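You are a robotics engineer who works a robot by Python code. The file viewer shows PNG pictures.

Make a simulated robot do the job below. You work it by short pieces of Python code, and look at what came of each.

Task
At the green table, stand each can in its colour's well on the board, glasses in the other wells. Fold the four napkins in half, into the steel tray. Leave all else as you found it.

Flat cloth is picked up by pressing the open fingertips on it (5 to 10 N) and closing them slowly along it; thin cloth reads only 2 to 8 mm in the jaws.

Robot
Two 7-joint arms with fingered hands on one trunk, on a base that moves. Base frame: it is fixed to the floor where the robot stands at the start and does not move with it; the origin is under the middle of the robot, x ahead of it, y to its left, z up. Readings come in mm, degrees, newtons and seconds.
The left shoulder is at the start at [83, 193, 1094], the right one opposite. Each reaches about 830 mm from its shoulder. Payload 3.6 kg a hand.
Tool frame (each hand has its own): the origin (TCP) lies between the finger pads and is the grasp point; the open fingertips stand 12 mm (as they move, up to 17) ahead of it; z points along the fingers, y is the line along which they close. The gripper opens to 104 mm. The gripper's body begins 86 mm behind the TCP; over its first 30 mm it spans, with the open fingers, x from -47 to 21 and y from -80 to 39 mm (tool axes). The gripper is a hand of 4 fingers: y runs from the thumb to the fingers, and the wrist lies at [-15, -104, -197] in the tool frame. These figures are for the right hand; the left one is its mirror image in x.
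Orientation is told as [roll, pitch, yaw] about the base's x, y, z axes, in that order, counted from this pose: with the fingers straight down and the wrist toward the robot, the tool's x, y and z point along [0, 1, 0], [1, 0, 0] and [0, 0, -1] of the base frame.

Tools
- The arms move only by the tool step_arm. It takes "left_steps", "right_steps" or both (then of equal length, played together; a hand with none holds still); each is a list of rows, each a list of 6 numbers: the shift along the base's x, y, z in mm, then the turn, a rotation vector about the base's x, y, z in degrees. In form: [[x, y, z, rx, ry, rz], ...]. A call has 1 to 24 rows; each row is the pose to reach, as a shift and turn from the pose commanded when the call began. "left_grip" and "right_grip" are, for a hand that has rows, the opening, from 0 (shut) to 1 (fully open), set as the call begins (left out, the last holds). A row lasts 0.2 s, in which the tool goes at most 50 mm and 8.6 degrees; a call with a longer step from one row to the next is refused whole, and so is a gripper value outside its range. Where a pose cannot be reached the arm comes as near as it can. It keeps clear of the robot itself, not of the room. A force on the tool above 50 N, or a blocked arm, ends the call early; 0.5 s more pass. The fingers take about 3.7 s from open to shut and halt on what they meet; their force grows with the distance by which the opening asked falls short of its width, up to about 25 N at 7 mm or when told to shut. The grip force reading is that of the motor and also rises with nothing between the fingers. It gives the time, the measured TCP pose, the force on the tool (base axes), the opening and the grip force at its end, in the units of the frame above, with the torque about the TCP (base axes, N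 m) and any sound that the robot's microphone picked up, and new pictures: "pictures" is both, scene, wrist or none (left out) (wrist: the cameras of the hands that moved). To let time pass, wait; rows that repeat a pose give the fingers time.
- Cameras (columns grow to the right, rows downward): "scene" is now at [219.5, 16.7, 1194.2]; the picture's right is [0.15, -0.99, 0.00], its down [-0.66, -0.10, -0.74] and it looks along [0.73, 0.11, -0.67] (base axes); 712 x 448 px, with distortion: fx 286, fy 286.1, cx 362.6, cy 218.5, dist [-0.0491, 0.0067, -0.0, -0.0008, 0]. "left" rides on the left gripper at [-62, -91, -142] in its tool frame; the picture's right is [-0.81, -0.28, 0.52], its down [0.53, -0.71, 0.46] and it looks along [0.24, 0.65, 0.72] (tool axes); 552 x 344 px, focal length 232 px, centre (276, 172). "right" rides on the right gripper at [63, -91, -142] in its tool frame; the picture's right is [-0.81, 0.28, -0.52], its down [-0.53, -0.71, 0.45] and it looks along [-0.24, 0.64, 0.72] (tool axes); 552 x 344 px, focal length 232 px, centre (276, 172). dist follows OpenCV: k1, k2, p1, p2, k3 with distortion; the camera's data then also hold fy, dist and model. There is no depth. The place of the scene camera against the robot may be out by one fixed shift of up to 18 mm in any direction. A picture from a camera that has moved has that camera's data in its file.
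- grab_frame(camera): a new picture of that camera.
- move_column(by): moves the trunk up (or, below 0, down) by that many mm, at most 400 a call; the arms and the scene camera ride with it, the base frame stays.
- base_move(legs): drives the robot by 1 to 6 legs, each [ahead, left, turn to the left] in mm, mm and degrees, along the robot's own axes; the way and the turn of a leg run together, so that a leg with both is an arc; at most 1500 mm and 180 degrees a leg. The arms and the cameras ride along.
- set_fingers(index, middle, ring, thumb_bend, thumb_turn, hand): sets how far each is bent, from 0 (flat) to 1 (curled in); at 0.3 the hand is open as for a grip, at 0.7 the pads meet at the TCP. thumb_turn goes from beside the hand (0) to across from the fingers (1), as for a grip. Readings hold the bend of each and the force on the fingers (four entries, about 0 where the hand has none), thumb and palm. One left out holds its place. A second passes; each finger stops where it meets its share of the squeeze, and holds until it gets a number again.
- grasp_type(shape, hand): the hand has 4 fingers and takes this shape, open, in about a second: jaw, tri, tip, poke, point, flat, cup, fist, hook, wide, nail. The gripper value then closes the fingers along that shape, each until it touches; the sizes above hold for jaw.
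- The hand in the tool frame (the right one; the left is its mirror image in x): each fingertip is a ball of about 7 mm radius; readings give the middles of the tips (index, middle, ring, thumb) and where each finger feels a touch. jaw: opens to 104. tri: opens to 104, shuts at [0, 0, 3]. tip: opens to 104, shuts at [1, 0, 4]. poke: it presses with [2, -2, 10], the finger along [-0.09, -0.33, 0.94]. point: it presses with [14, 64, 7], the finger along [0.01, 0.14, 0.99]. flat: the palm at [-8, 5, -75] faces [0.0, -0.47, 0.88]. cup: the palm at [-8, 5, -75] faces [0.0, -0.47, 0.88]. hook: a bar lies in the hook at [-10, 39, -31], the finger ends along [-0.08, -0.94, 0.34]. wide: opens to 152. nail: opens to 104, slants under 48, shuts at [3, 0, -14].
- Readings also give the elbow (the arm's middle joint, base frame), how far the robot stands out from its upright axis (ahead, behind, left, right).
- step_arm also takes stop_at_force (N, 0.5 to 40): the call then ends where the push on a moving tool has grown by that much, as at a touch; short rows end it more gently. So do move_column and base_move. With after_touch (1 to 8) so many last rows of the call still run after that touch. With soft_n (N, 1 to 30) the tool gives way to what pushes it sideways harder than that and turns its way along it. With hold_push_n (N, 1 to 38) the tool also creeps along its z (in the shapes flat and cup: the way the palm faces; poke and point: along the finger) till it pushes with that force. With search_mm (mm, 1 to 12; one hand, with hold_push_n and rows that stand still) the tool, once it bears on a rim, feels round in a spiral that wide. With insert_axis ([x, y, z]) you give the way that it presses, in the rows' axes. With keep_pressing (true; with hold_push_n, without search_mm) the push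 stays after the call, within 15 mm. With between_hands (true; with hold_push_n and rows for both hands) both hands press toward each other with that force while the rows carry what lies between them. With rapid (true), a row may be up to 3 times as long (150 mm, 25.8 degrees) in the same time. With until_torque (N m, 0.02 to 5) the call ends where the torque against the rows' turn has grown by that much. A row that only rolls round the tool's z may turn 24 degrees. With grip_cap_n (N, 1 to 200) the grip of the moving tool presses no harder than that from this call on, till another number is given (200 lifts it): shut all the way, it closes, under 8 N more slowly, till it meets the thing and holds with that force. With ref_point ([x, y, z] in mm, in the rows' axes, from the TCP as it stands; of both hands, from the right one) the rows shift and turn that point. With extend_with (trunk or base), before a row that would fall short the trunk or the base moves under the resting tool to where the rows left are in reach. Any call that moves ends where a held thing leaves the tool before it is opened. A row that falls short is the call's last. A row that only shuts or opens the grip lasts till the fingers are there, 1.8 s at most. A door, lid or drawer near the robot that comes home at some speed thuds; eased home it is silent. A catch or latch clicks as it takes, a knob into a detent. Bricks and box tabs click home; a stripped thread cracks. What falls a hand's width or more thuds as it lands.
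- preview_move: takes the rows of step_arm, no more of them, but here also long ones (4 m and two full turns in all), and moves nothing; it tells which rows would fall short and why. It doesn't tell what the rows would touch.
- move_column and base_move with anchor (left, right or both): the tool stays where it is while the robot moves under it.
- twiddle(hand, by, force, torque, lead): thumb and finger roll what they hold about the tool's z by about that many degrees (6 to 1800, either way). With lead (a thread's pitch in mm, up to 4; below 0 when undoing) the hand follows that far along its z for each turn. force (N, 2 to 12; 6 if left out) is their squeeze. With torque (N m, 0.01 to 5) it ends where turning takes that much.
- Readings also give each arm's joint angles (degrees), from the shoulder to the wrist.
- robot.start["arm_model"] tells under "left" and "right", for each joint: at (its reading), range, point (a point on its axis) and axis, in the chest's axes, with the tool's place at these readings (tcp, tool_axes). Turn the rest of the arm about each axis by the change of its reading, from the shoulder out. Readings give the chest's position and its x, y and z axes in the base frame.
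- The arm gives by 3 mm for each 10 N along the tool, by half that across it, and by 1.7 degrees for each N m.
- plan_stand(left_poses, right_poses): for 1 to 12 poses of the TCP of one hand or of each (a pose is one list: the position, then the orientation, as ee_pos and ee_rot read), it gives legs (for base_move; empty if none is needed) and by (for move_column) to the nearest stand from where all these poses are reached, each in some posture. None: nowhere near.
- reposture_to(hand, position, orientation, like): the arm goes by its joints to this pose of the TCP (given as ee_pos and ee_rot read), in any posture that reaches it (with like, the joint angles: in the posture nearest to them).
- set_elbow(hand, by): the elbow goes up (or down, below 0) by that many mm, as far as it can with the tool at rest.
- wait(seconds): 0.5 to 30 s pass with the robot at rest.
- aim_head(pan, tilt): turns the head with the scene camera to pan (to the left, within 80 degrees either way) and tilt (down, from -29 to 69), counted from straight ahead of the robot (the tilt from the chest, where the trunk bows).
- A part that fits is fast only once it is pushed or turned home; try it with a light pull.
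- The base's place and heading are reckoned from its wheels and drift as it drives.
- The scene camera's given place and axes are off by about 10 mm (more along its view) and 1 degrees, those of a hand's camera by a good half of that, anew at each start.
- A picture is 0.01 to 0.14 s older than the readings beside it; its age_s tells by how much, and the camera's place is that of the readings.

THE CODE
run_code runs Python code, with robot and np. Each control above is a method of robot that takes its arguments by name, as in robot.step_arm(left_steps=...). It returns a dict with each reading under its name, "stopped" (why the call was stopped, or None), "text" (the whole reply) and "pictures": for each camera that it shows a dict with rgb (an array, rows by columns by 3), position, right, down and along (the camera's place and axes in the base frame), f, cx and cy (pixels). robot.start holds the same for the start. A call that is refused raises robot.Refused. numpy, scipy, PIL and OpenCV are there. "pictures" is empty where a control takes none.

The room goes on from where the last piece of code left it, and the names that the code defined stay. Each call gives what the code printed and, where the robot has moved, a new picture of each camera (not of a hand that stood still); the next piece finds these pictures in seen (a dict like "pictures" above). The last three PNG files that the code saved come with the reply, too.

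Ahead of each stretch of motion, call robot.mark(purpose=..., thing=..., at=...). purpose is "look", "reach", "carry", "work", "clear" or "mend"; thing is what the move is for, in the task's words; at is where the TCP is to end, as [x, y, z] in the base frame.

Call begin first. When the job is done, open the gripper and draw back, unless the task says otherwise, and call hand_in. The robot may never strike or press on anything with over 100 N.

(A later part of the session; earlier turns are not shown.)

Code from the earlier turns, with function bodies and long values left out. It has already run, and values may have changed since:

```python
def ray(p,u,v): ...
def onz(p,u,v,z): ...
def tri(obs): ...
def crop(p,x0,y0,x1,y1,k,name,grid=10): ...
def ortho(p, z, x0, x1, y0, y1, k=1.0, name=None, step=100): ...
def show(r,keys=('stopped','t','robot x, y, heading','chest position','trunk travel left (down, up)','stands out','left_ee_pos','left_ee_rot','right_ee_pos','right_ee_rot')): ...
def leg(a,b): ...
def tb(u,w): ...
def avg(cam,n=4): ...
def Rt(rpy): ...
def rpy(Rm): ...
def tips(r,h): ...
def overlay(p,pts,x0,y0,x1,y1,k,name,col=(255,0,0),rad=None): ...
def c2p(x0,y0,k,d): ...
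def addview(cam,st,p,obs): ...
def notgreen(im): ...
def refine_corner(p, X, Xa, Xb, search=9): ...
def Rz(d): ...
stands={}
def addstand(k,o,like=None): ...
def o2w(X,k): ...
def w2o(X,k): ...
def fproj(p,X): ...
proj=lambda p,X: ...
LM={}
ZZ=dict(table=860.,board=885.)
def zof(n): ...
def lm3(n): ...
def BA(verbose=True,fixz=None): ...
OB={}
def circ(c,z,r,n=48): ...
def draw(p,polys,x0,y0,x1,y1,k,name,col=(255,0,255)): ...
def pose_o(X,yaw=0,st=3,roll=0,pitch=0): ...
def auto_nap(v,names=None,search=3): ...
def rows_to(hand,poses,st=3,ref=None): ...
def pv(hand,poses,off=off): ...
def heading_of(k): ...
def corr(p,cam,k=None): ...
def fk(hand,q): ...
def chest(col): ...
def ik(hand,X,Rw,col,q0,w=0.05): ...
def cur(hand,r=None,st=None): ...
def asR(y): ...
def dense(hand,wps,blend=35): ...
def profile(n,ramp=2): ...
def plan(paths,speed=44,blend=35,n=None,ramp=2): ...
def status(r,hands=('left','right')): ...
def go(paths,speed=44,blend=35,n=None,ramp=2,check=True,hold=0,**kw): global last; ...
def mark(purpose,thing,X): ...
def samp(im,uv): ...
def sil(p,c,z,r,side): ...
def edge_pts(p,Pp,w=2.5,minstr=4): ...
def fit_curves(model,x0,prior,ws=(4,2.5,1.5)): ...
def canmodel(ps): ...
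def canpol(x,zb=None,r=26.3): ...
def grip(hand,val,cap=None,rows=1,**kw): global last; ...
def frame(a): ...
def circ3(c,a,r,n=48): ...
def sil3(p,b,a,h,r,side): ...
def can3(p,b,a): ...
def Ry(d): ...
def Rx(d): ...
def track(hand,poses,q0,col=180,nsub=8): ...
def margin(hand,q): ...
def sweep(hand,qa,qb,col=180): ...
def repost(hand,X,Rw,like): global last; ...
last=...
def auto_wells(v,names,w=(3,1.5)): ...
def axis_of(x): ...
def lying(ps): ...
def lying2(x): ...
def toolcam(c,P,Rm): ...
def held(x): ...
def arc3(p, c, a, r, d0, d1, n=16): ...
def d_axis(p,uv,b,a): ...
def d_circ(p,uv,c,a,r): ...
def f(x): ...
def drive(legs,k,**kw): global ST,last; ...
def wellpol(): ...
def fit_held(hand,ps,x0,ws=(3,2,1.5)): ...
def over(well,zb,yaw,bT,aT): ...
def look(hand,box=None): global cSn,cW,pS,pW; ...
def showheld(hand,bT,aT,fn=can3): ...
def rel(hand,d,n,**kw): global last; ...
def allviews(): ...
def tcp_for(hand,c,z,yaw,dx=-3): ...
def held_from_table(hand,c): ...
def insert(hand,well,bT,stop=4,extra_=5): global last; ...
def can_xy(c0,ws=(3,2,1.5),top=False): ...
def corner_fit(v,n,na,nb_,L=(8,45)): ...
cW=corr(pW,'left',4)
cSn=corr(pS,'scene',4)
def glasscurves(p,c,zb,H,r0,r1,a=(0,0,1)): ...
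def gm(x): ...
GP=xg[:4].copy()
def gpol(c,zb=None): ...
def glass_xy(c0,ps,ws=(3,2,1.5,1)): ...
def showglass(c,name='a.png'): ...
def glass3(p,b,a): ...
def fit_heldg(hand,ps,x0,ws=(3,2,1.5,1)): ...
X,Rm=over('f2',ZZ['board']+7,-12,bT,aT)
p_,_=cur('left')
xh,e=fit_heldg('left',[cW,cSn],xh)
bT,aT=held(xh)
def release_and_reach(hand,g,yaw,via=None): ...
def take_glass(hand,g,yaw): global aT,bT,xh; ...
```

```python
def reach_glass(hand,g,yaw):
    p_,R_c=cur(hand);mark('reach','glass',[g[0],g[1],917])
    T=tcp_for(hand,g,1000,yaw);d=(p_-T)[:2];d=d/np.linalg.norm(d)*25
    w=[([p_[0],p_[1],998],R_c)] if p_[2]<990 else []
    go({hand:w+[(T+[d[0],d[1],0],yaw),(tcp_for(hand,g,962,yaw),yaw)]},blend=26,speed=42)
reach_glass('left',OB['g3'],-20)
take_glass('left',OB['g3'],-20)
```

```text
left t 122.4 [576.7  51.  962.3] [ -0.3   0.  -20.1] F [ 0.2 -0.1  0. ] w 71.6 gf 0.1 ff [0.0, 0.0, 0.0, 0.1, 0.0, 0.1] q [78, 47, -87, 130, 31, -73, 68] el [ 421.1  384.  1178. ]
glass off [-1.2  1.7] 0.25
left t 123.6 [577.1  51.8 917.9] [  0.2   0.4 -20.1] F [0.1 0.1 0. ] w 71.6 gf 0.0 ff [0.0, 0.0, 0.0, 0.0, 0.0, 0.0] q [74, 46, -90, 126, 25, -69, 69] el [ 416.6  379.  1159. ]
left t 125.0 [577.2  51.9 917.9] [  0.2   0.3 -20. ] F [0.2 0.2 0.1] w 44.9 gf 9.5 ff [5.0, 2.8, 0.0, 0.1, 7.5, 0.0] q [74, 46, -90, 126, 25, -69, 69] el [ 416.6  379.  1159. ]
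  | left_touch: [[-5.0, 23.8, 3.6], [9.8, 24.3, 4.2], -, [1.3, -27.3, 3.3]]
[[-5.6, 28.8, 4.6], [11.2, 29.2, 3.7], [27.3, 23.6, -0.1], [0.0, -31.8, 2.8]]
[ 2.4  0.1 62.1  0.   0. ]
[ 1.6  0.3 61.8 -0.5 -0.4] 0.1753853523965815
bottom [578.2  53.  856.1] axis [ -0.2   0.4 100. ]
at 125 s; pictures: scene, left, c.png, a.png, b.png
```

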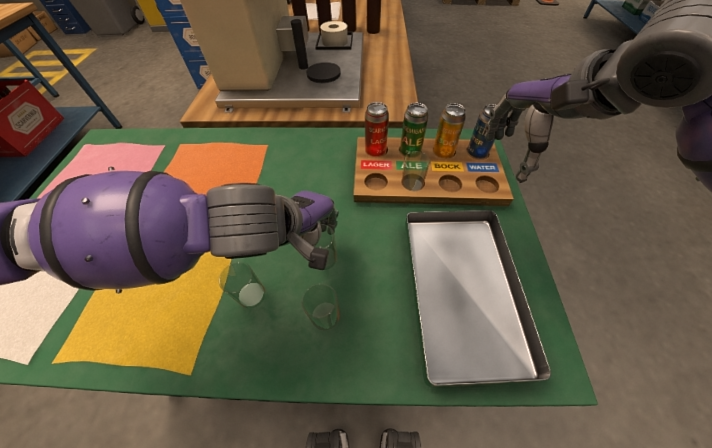

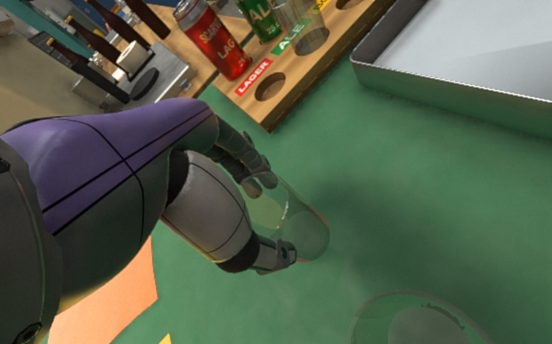

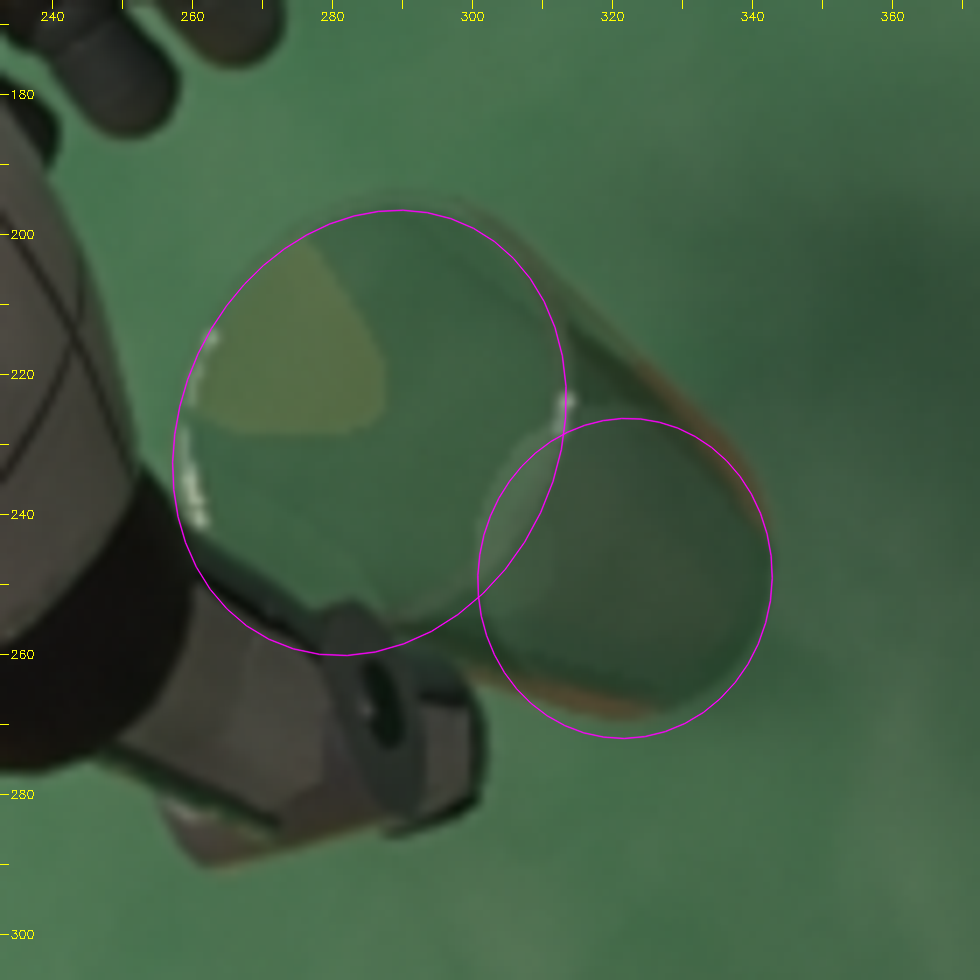

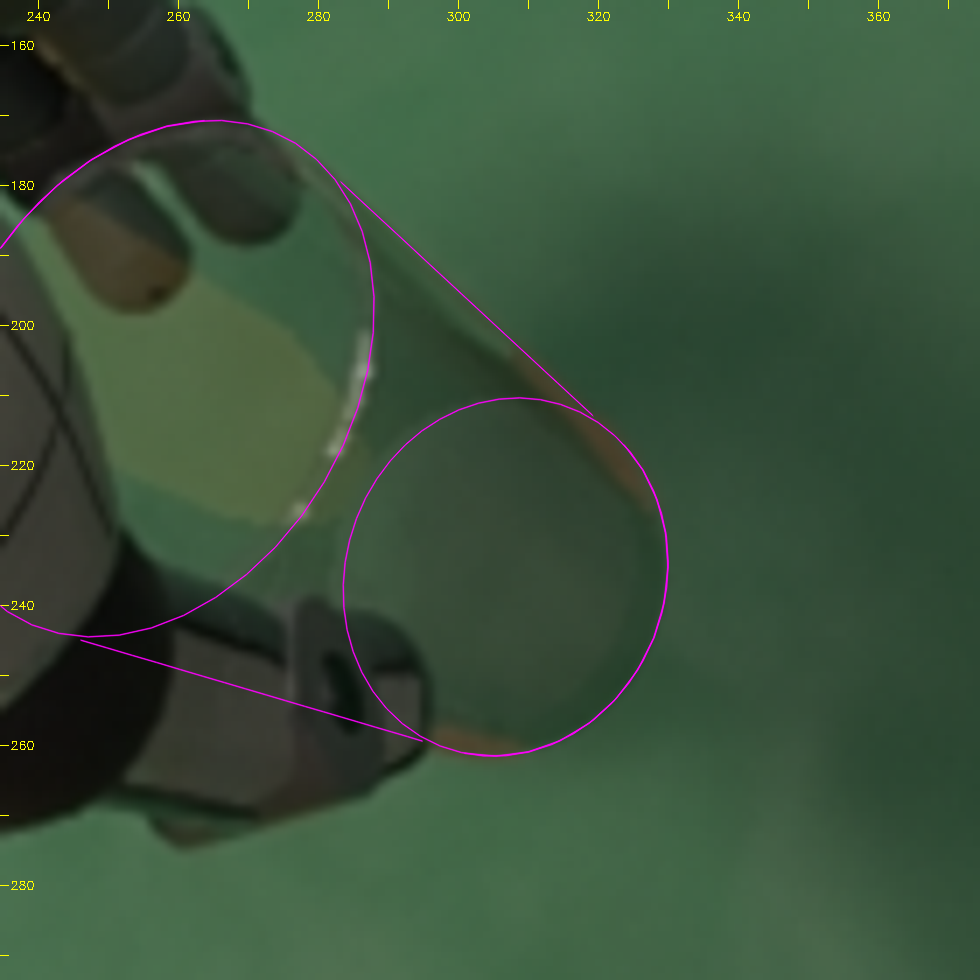

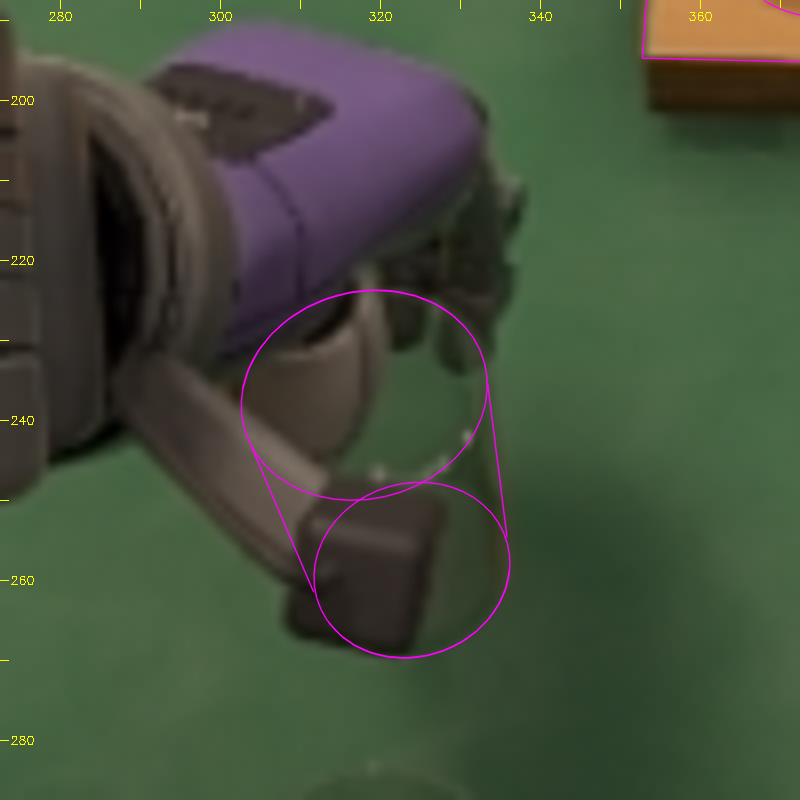

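```python
def carry_glass(hand,well,yaw,zc=978,via=()):
    global xh,bT,aT
    b0=bT.copy();X,Rm=over(well,ZZ['board']+7,yaw,bT,np.array([0,0,-1.]))
    mark('carry','glass',X-[0,0,21]);p_,R_c=cur(hand)
    go({hand:[([p_[0],p_[1],zc],R_c),*via,(X+[-10,0,26],Rm),(X,Rm)]},speed=40,blend=24)
    look(hand);xh,e=fit_heldg(hand,[cW,cSn],xh);print(xh,e);b1,aT=held(xh);print('shift in hand',b1-b0);bT=b1;showheld(hand,bT,aT,glass3);print(LM[well])
    if np.linalg.norm((b1-b0)[:2])>2.5: raise Exception('check')
    return insert(hand,well,bT,stop=3)
dep=carry_glass('left','f1',-8)
```

```text
left t 127.2 [757.8 -54.8 952. ] [ 0.1 -0.1 -8.2] F [ 0.1  0.2 -1. ] w 44.6 gf 8.9 ff [5.2, 3.1, 0.0, 0.1, 7.9, 0.1] q [84, 14, -84, 78, 38, -68, 63] el [ 503.7  219.5 1174. ]
  | left_touch: [[-5.1, 24.6, 4.3], [10.0, 23.9, 3.4], -, [2.2, -26.9, 2.6]]
[ 2.3  0.5 61.6 -0.4 -0.2] 0.24954133389382865
shift in hand [ 0.9  0.1 -0.2]
bottom [759.1 -52.8 890.4] axis [ -0.8   0.3 100. ]
[758.3 -53.1]
STOPPED: stopped in row 6 (left hand): the force on the tool changed by as much as was asked; the commanded pose now lies on the row's line, as far along as the tool got
left t 129.2 [757.  -54.9 929.7] [ 0.1 -0.2 -8.2] F [ 0.5 -0.   0.7] w 44.9 gf 8.8 ff [5.3, 3.2, 0.1, 0.1, 8.0, 0.0] q [82, 13, -84, 76, 35, -65, 63] el [ 499.8  216.5 1162. ]
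  | left_touch: [[-4.7, 24.8, 4.4], [10.5, 24.2, 2.8], -, [0.6, -26.9, 3.5]]
bottom [758.4 -52.9 868.1] below top 14.861720143358411
at 129 s; pictures: scene, left, a.png, b.png
```

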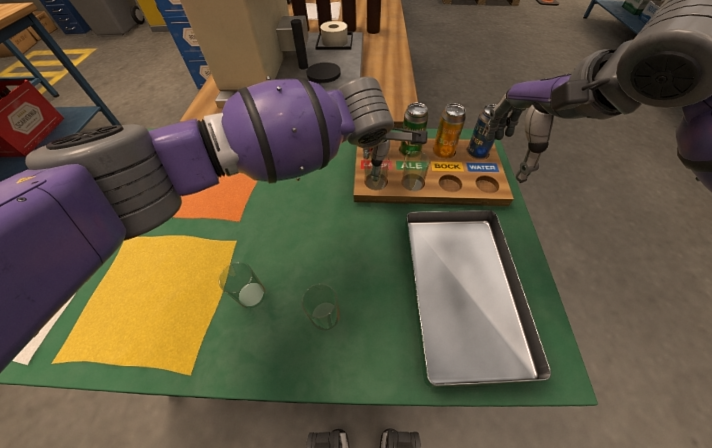

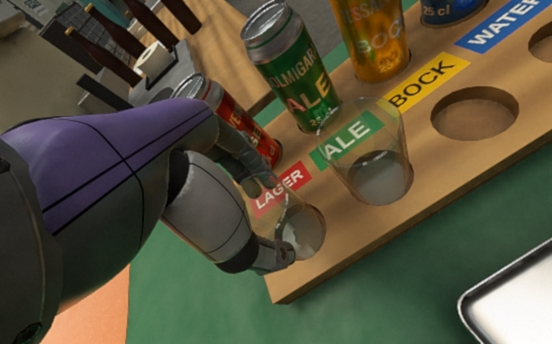

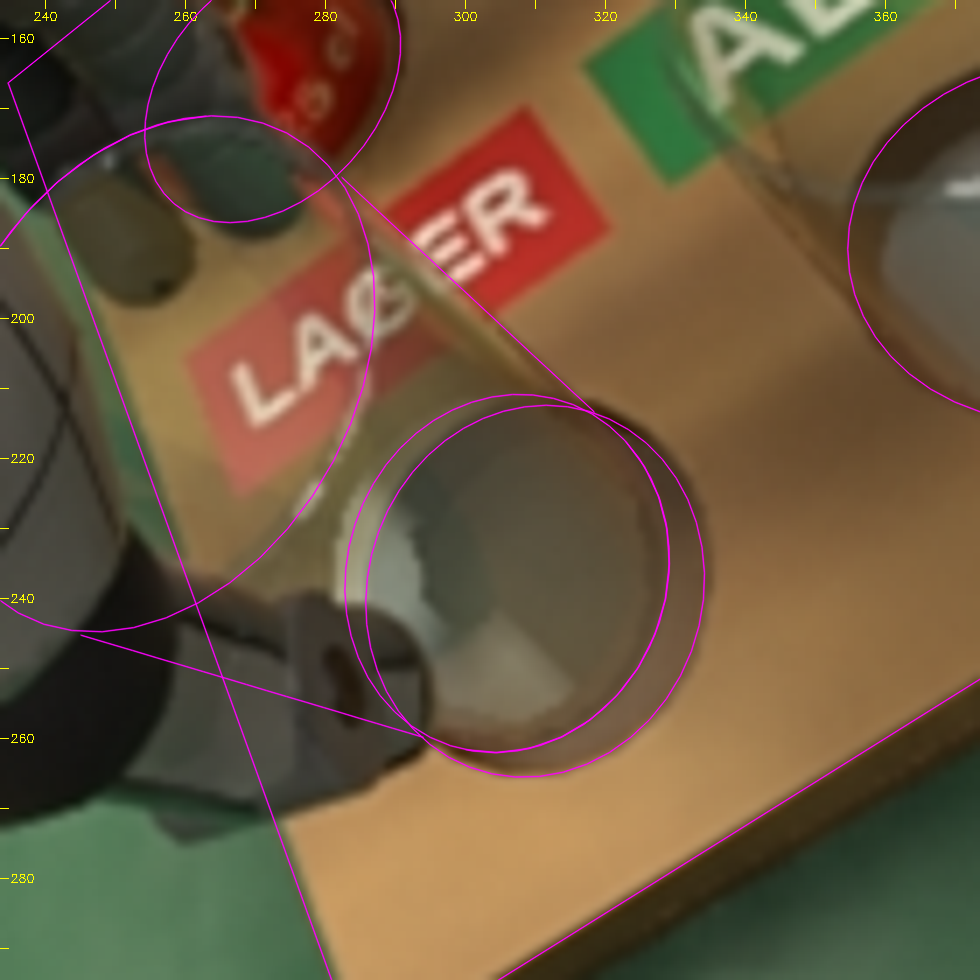

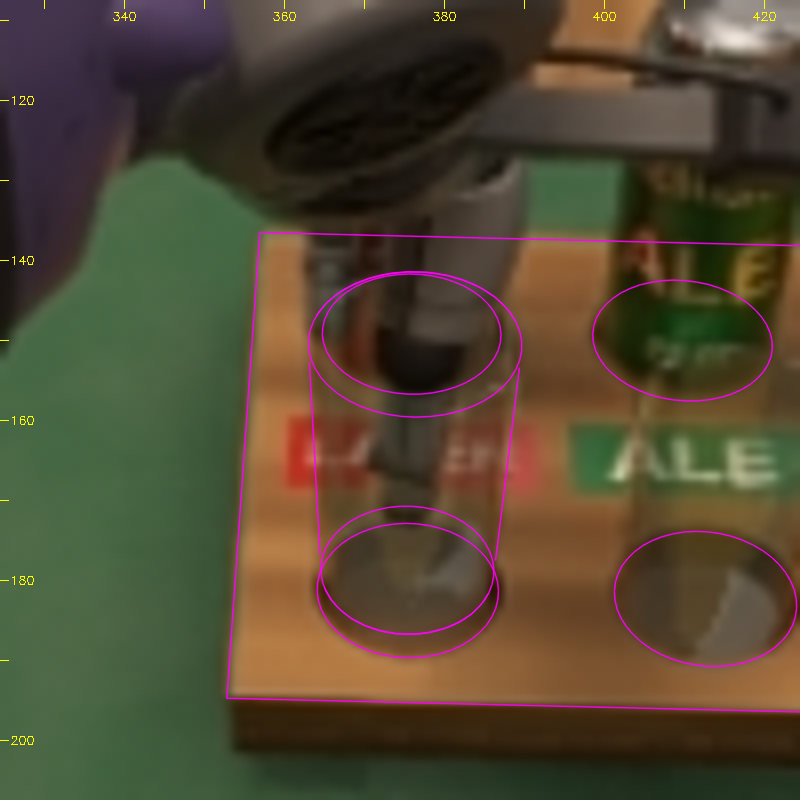

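```python
mark('clear','glass',[680,400,1060]);grip('left',0.69);p_,R_c=cur('left')
go({'left':[([p_[0],p_[1],1000],R_c),([720,60,1020],-8),([680,400,1060],0)]},blend=26)
o4=np.array([*stands[4]['x'][:2],0])
for g,yaws in ((OB['g4'],(40,55,70)),(OB['g2'],(45,60))):
    for yw in yaws:
        for z in (1000,918):
            q,e,el=ik('right',np.array([g[0],g[1],z])-o4,Rt([0,0,yw]),180,np.array([66,10,-75,120,27,-76,42.]));print(g[:2],yw,z,q,round(e,1),el)
        print(robot.preview_move(**plan({'right':[(tcp_for('right',g,1000,yw),yw),(tcp_for('right',g,918,yw),yw)]}))['text'][:200])
```

```text
left t 130.5 [756.9 -54.9 929.5] [ 0.1 -0.2 -8.2] F [0.2 0.  0.2] w 71.3 gf 0.1 ff [0.1, 0.0, 0.0, 0.0, 0.1, 0.0] q [82, 13, -84, 76, 35, -65, 63] el [ 499.8  216.5 1162. ]
[[-6.0, 43.2, 3.9], [10.8, 41.8, 4.5], [26.9, 43.3, -0.3], [0.1, -43.2, 3.4]]
left t 133.7 [ 679.7  400.4 1060.4] [-0.2 -0.1 -0.2] F [ 0.3 -0.1  0. ] w 71.6 gf 0.0 ff [0.0, 0.0, 0.0, 0.1, 0.1, 0.0] q [82, 80, -69, 98, 73, -55, 22] el [ 292.3  476.3 1261. ]
[465.6  43.3] 40 1000 [ 61.1  20.7 -75.4 138.7  25.6 -97.5  55. ] 0.0 [ 254.  -276.6 1081.9]
[465.6  43.3] 40 918 [ 52.8  24.9 -82.1 130.8  13.8 -84.1  52.6] 0.0 [ 215.9 -297.9 1054.7]
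every row is in reach
right fingertips at the last pose, as now bent (base frame): [[1302.0, 20.0, 914.0], [1312.0, 34.0, 914.0], [1320.0, 48.0, 917.0], [1380.0, -25.0, 915.0]]
[465.6  43.3] 55 1000 [ 64.9  25.7 -75.3 137.3  35.9 -84.9  42.4] 0.0 [ 260.4 -302.6 1102.8]
[465.6  43.3] 55 918 [ 57.3  28.7 -82.8 129.5  24.4 -72.7  39.7] 0.0 [ 228.  -317.1 1075.6]
every row is in reach
right fingertips at the last pose, as now bent (base frame): [[1299.0, 9.0, 914.0], [1305.0, 25.0, 914.0], [1309.0, 41.0, 917.0], [1386.0, -15.0, 915.0]]
[465.6  43.3] 70 1000 [ 68.1  28.9 -75.1 134.1  47.6 -74.8  26.4] 0.0 [ 265.  -318.4 1120. ]
[465.6  43.3] 70 918 [ 62.3  30.9 -84.2 126.6  37.3 -63.   23.8] 0.0 [ 241.2 -327.9 1096.5]
every row is in reach
right fingertips at the last pose, as now bent (base frame): [[1299.0, -3.0, 914.0], [1301.0, 14.0, 914.0], [1301.0, 30.0, 917.0], [1390.0, -3.0, 915.0]]
[504.6 182.1] 45 1000 [ 66.9  -2.  -77.1 109.6  27.1 -89.8  49.2] 0.0 [ 279.8 -153.4 1099.6]
[504.6 182.1] 45 918 [ 59.5   0.6 -82.7 103.   19.1 -78.8  48.2] 0.0 [ 253.2 -167.2 1065.8]
every row is in reach
right fingertips at the last pose, as now bent (base frame): [[1157.0, 17.0, 914.0], [1165.0, 32.0, 914.0], [1172.0, 46.0, 917.0], [1238.0, -22.0, 915.0]]
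[504.6 182.1] 60 1000 [ 69.6   1.4 -76.7 108.6  37.3 -80.2  35.3] 0.0 [ 289.9 -171.6 1111. ]
[504.6 182.1] 60 918 [ 62.9   3.4 -82.9 102.   30.  -69.5  33.6] 0.0 [ 266.4 -182.3 1078.9]
every row is in reach
right fingertips at the last pose, as now bent (base frame): [[1155.0, 5.0, 914.0], [1159.0, 22.0, 914.0], [1162.0, 37.0, 917.0], [1244.0, -11.0, 915.0]]
at 134 s; pictures: scene, left
```

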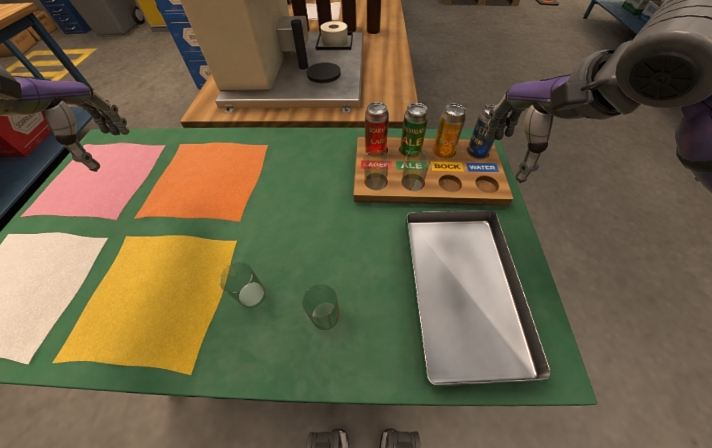

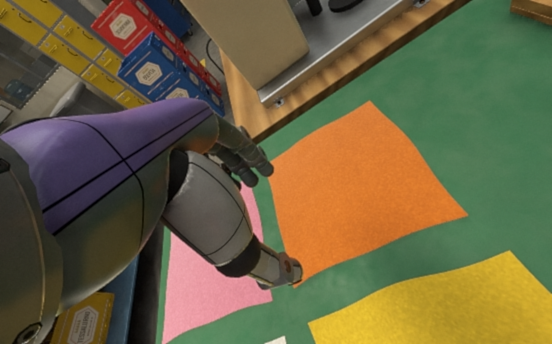

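```python
reach_glass('right',OB['g4'],50)
take_glass('right',OB['g4'],50)
dep=carry_glass('right','f3',-2,zc=980,via=[([680,-190,985],8)])
```

```text
right t 136.3 [463.5  46.  961.9] [-0.2 -0.1 50.2] F [0.2 0.3 0. ] w 75.6 gf 0.1 ff [0.0, 0.0, 0.1, 0.0, 0.0, 0.1] q [53, 24, -72, 135, 25, -87, 39] el [ 402.6 -314.  1054. ]
glass off [-0.4 -0.2] 0.27
right t 137.5 [463.   43.8 917.5] [ 0.2  0.3 49.7] F [ 0.2  0.4 -0.3] w 75.6 gf 0.0 ff [0.1, 0.0, 0.0, 0.1, 0.1, 0.0] q [48, 26, -75, 130, 20, -79, 37] el [ 381.  -324.6 1043.1]
right t 138.9 [463.   44.  917.7] [ 0.3  0.3 49.6] F [ 0.2  0.1 -0.2] w 45.5 gf 8.6 ff [4.5, 3.5, 0.1, 0.0, 8.0, 0.0] q [48, 26, -75, 130, 20, -79, 37] el [ 381.  -324.6 1043.1]
  | right_touch: [[5.3, 24.6, 4.0], [-9.6, 23.7, 2.5], -, [-0.3, -25.7, 3.6]]
[[5.8, 29.4, 3.5], [-11.2, 28.8, 4.2], [-27.3, 23.5, 0.9], [-0.2, -32.1, 3.5]]
[-2.6  1.3 61.9  0.   0. ]
[-3.5  1.3 61.7  0.3 -1.1] 0.12286808872392546
bottom [466.8  41.7 856. ] axis [ -0.4   1.7 100. ]
right t 142.2 [ 750.3 -215.8  952.2] [-0.2 -0.2 -1.8] F [ 0.   0.1 -1.4] w 44.9 gf 9.7 ff [4.7, 3.0, 0.0, 0.0, 7.7, 0.0] q [60, 39, -48, 94, 32, -72, 43] el [ 408.5 -389.4 1113. ]
  | right_touch: [[5.9, 24.3, 3.6], [-10.2, 24.1, 3.9], -, [-1.0, -26.9, 1.2]]
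[-3.6  1.2 69.   1.5  0.4] 0.15756115839880414
shift in hand [ 1.5 -1.6  7.3]
bottom [ 749.7 -219.2  883.2] axis [  2.3  -0.4 100. ]
[ 751.3 -220.5]
right t 143.5 [ 752.4 -216.9  933.3] [-0.3 -0.3 -1.8] F [ 0.   0.4 -1.2] w 44.9 gf 9.3 ff [4.7, 2.9, 0.0, 0.1, 7.7, 0.0] q [58, 38, -49, 92, 30, -70, 43] el [ 405.2 -386.4 1107. ]
  | right_touch: [[5.6, 24.8, 4.1], [-10.5, 23.6, 4.3], -, [-1.2, -26.9, 1.8]]
bottom [ 752.  -220.4  864.3] below top 18.64190118395527
at 143 s; pictures: scene, right, c.png, a.png, b.png
```

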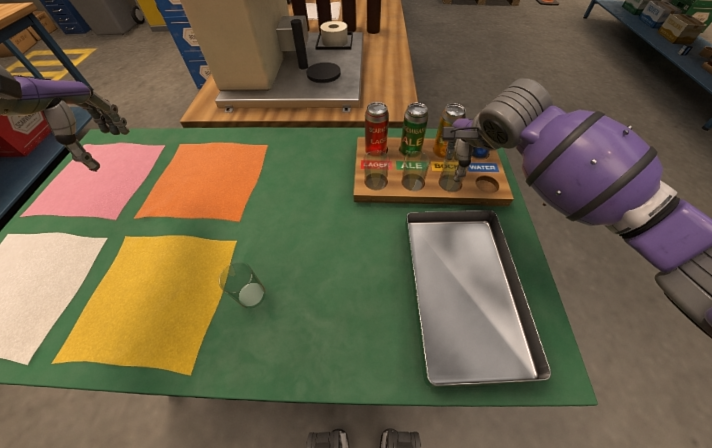

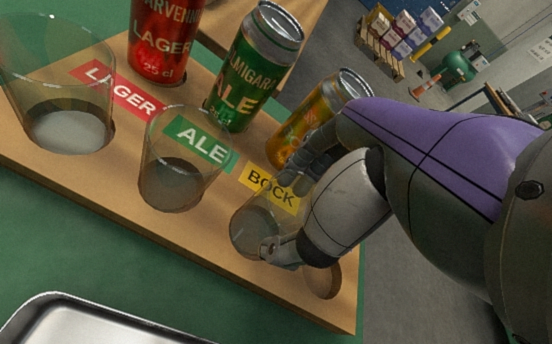

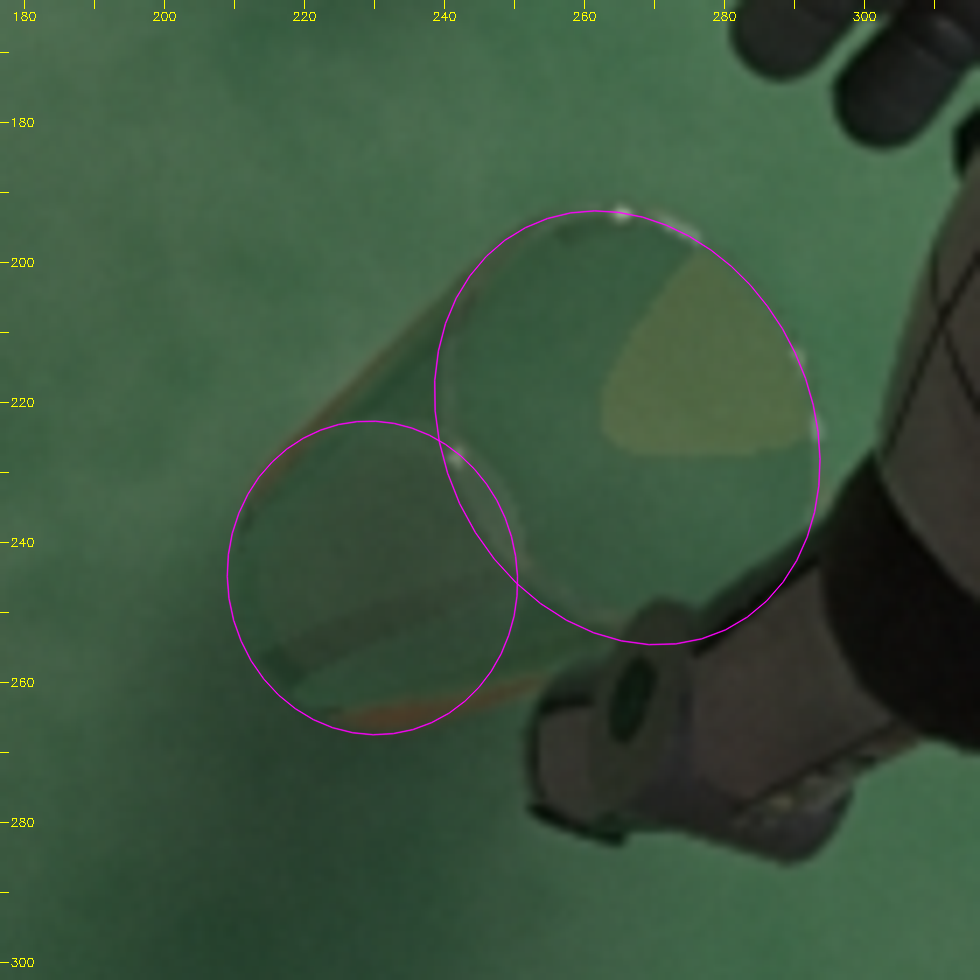

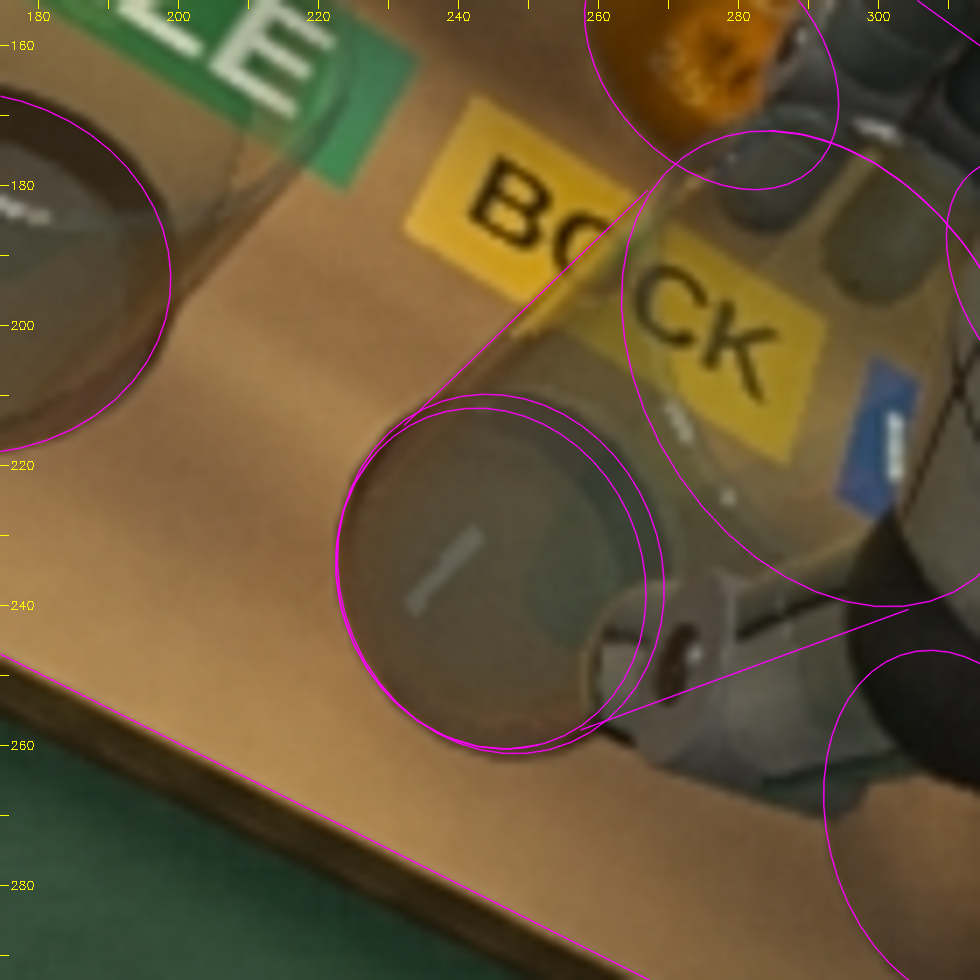

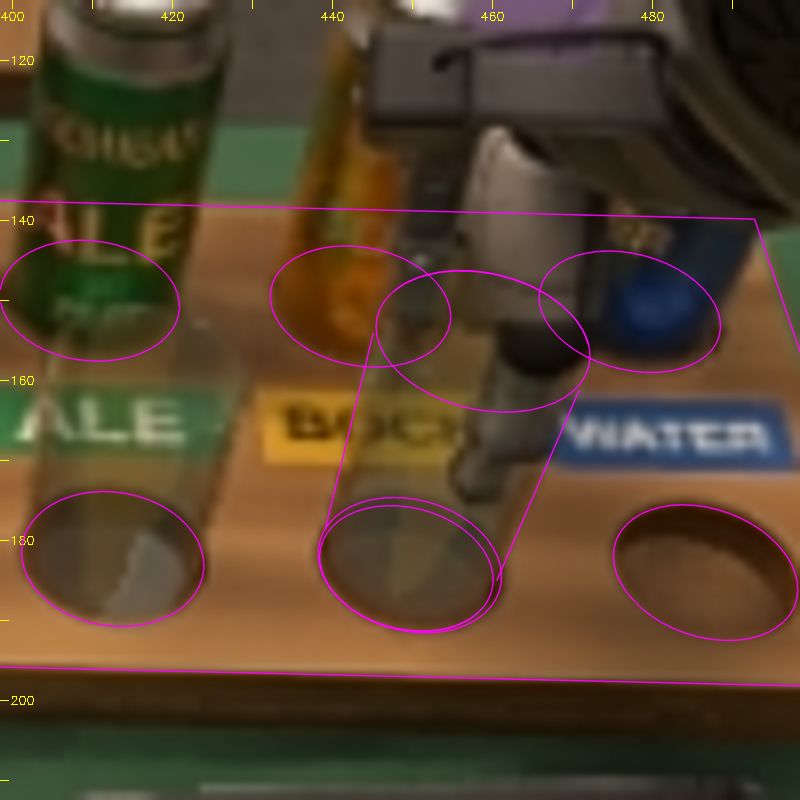

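```python
rel('right',[0,0,-7],3,stop_at_force=3)
zc_=cur('right')[0][2]
if last['stopped'] and zc_<932.5:
    mark('clear','glass',cur('right')[0]+[0,0,60]);grip('right',0.69)
    reach_glass('right',OB['g2'],50)
    take_glass('right',OB['g2'],50)
```

```text
STOPPED: stopped in row 3 (right hand): the force on the tool changed by as much as was asked; the commanded pose now lies on the row's line, as far along as the tool got
right t 144.7 [ 752.3 -216.9  930.1] [-0.2 -0.3 -1.8] F [ 0.2  0.1 -0.4] w 44.6 gf 8.9 ff [4.4, 3.3, 0.0, 0.0, 7.5, 0.0] q [58, 38, -49, 92, 30, -69, 42] el [ 405.4 -385.4 1105. ]
  | right_touch: [[4.8, 23.5, 3.9], [-9.5, 23.5, 4.6], -, [-1.8, -27.5, 3.6]]
right t 146.1 [ 752.2 -216.7  930.1] [-0.2 -0.3 -1.8] F [ 0.1  0.5 -0.5] w 70.3 gf 0.0 ff [0.1, 0.0, 0.1, 0.0, 0.1, 0.0] q [58, 38, -49, 92, 30, -69, 43] el [ 405.4 -385.4 1105. ]
[[6.2, 43.6, 4.0], [-11.0, 43.4, 3.8], [-26.2, 43.4, 0.4], [0.2, -44.0, 3.0]]
right t 149.7 [501.8 184.3 961.6] [ 0.   0.1 50.1] F [ 0.1 -0.1 -0.4] w 70.3 gf 0.2 ff [0.0, 0.0, 0.0, 0.0, 0.0, 0.0] q [61, 0, -76, 107, 24, -84, 40] el [ 444.1 -181.3 1070. ]
glass off [-0.3 -0.3] 0.22
right t 150.9 [502.1 183.2 918.1] [ 0.   0.1 50.1] F [ 0.2  0.2 -0.2] w 70.3 gf 0.0 ff [0.0, 0.0, 0.1, 0.0, 0.0, 0.0] q [58, 1, -79, 103, 21, -78, 40] el [ 429.6 -188.6 1055. ]
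right t 152.2 [502.2 183.3 918.3] [ 0.1  0.1 50.1] F [ 0.2 -0.2  0. ] w 46.5 gf 8.9 ff [5.1, 2.2, 0.0, 0.0, 7.2, 0.0] q [58, 1, -79, 104, 21, -78, 40] el [ 429.6 -188.6 1055. ]
  | right_touch: [[4.8, 26.5, 4.2], [-9.6, 25.0, 2.8], -, [-1.0, -25.3, 2.8]]
[[5.8, 30.3, 4.5], [-11.3, 31.1, 2.7], [-27.2, 25.7, 0.5], [0.5, -31.4, 3.5]]
[-2.7  0.5 62.5  0.   0. ]
[-3.3  0.7 62.2 -0.5 -0.2] 0.12974416754914772
bottom [505.5 182.  856. ] axis [ -0.5  -0.4 100. ]
at 152 s; pictures: scene, right, c.png, a.png, b.png
```

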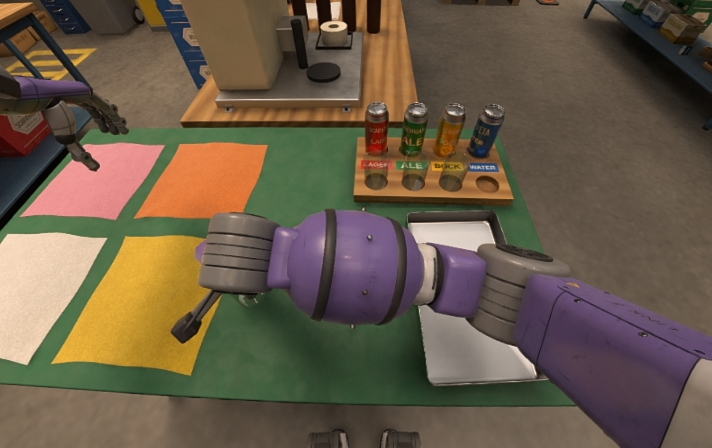

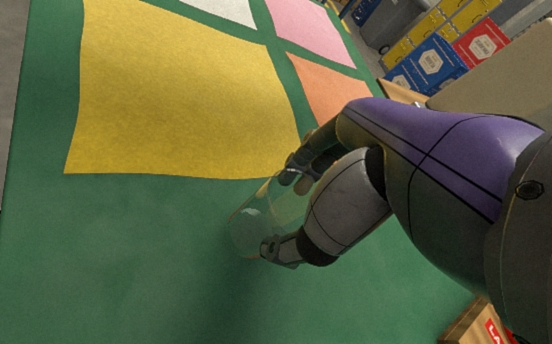

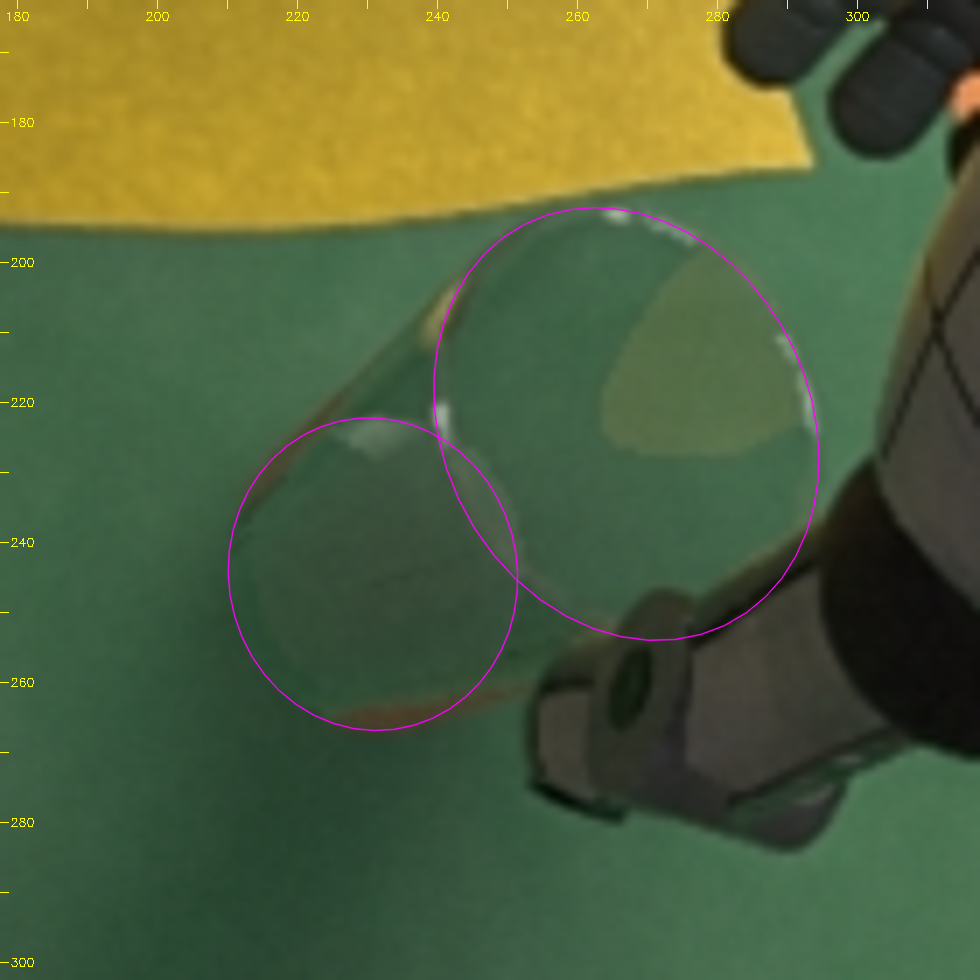

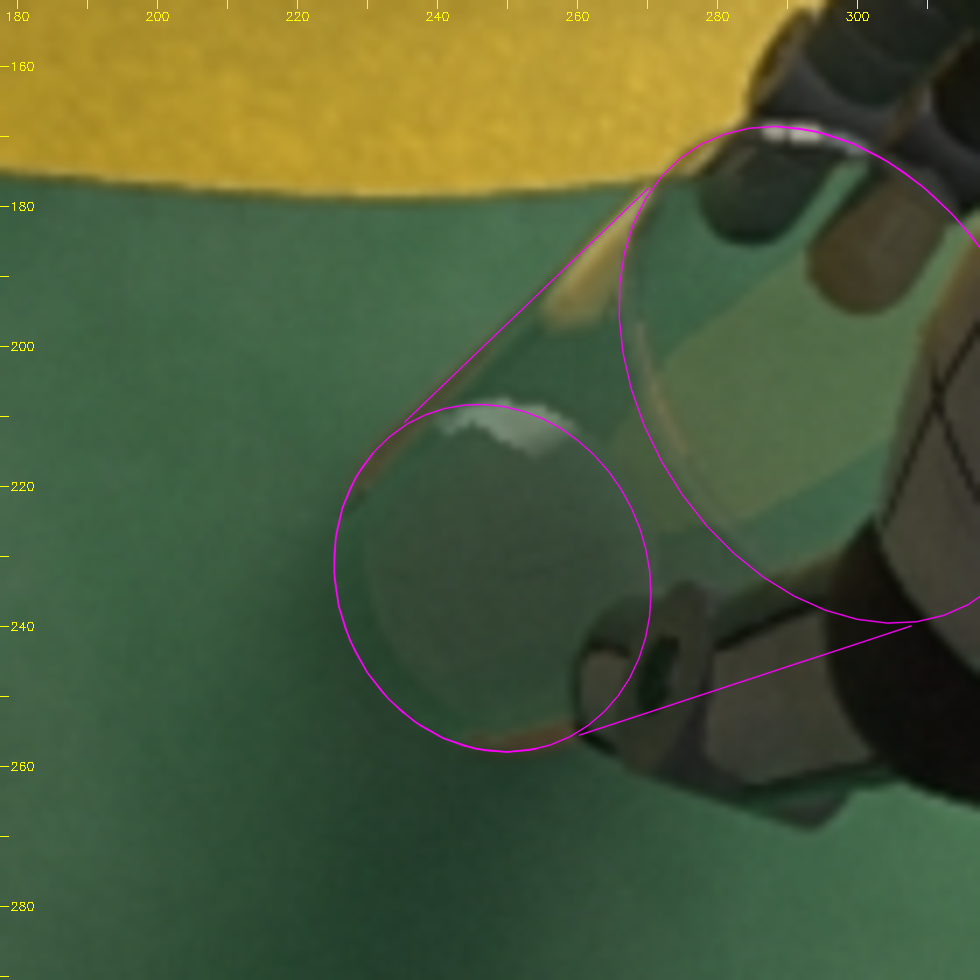

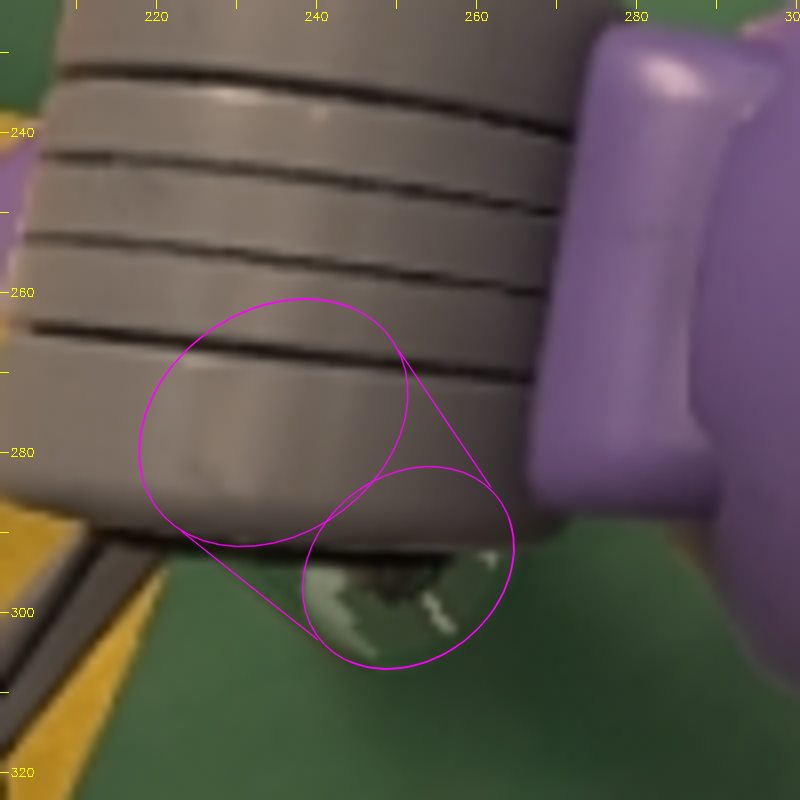

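```python
X,Rm=over('f4',ZZ['board']+9,-2,bT,np.array([0,0,-1.]))
mark('carry','glass',X-[0,0,23]);p_,R_c=cur('right')
go({'right':[([p_[0],p_[1],985],R_c),([650,-225,990],5),([700,-298,985],Rm),(X+[-5,0,22],Rm),(X,Rm)]},speed=42,blend=24)
look('right');x_,e=fit_heldg('right',[cW,cSn],xh,ws=(1.5,1));print(x_,e,held(x_)[0]-bT);showheld('right',bT,aT,glass3)
if np.linalg.norm((held(x_)[0]-bT)[:2])<2.2:
    dep=insert('right','f4',bT,stop=3)
```

```text
right t 156.2 [ 746.5 -300.4  953.6] [ 0.1 -0.2 -2.1] F [ 0.3  0.2 -1. ] w 45.9 gf 8.8 ff [5.0, 2.1, 0.0, 0.0, 7.3, 0.0] q [57, 48, -44, 92, 40, -65, 35] el [ 378.2 -430.7 1132. ]
  | right_touch: [[5.2, 25.8, 4.5], [-10.4, 24.8, 2.6], -, [-0.3, -25.2, 3.3]]
[-3.1  1.  62.4 -0.8 -0.5] 0.15655308937932522 [-0.2  0.6  0.2]
bottom [ 747.9 -303.9  891.4] axis [ -1.1   0.2 100. ]
STOPPED: stopped in row 5 (right hand): the force on the tool changed by as much as was asked; the commanded pose now lies on the row's line, as far along as the tool got
right t 157.8 [ 747.2 -300.7  938.4] [ 0.1 -0.3 -2.1] F [-0.2 -0.7  0.3] w 45.9 gf 8.3 ff [5.5, 2.1, 0.0, 0.0, 7.7, 0.0] q [56, 48, -45, 90, 39, -63, 35] el [ 375.8 -428.  1126. ]
  | right_touch: [[4.6, 26.2, 4.3], [-10.2, 25.8, 4.6], -, [-0.4, -25.3, 3.8]]
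bottom [ 748.6 -304.2  876.2] below top 6.821039075254362
at 158 s; pictures: scene, right, a.png, b.png
```

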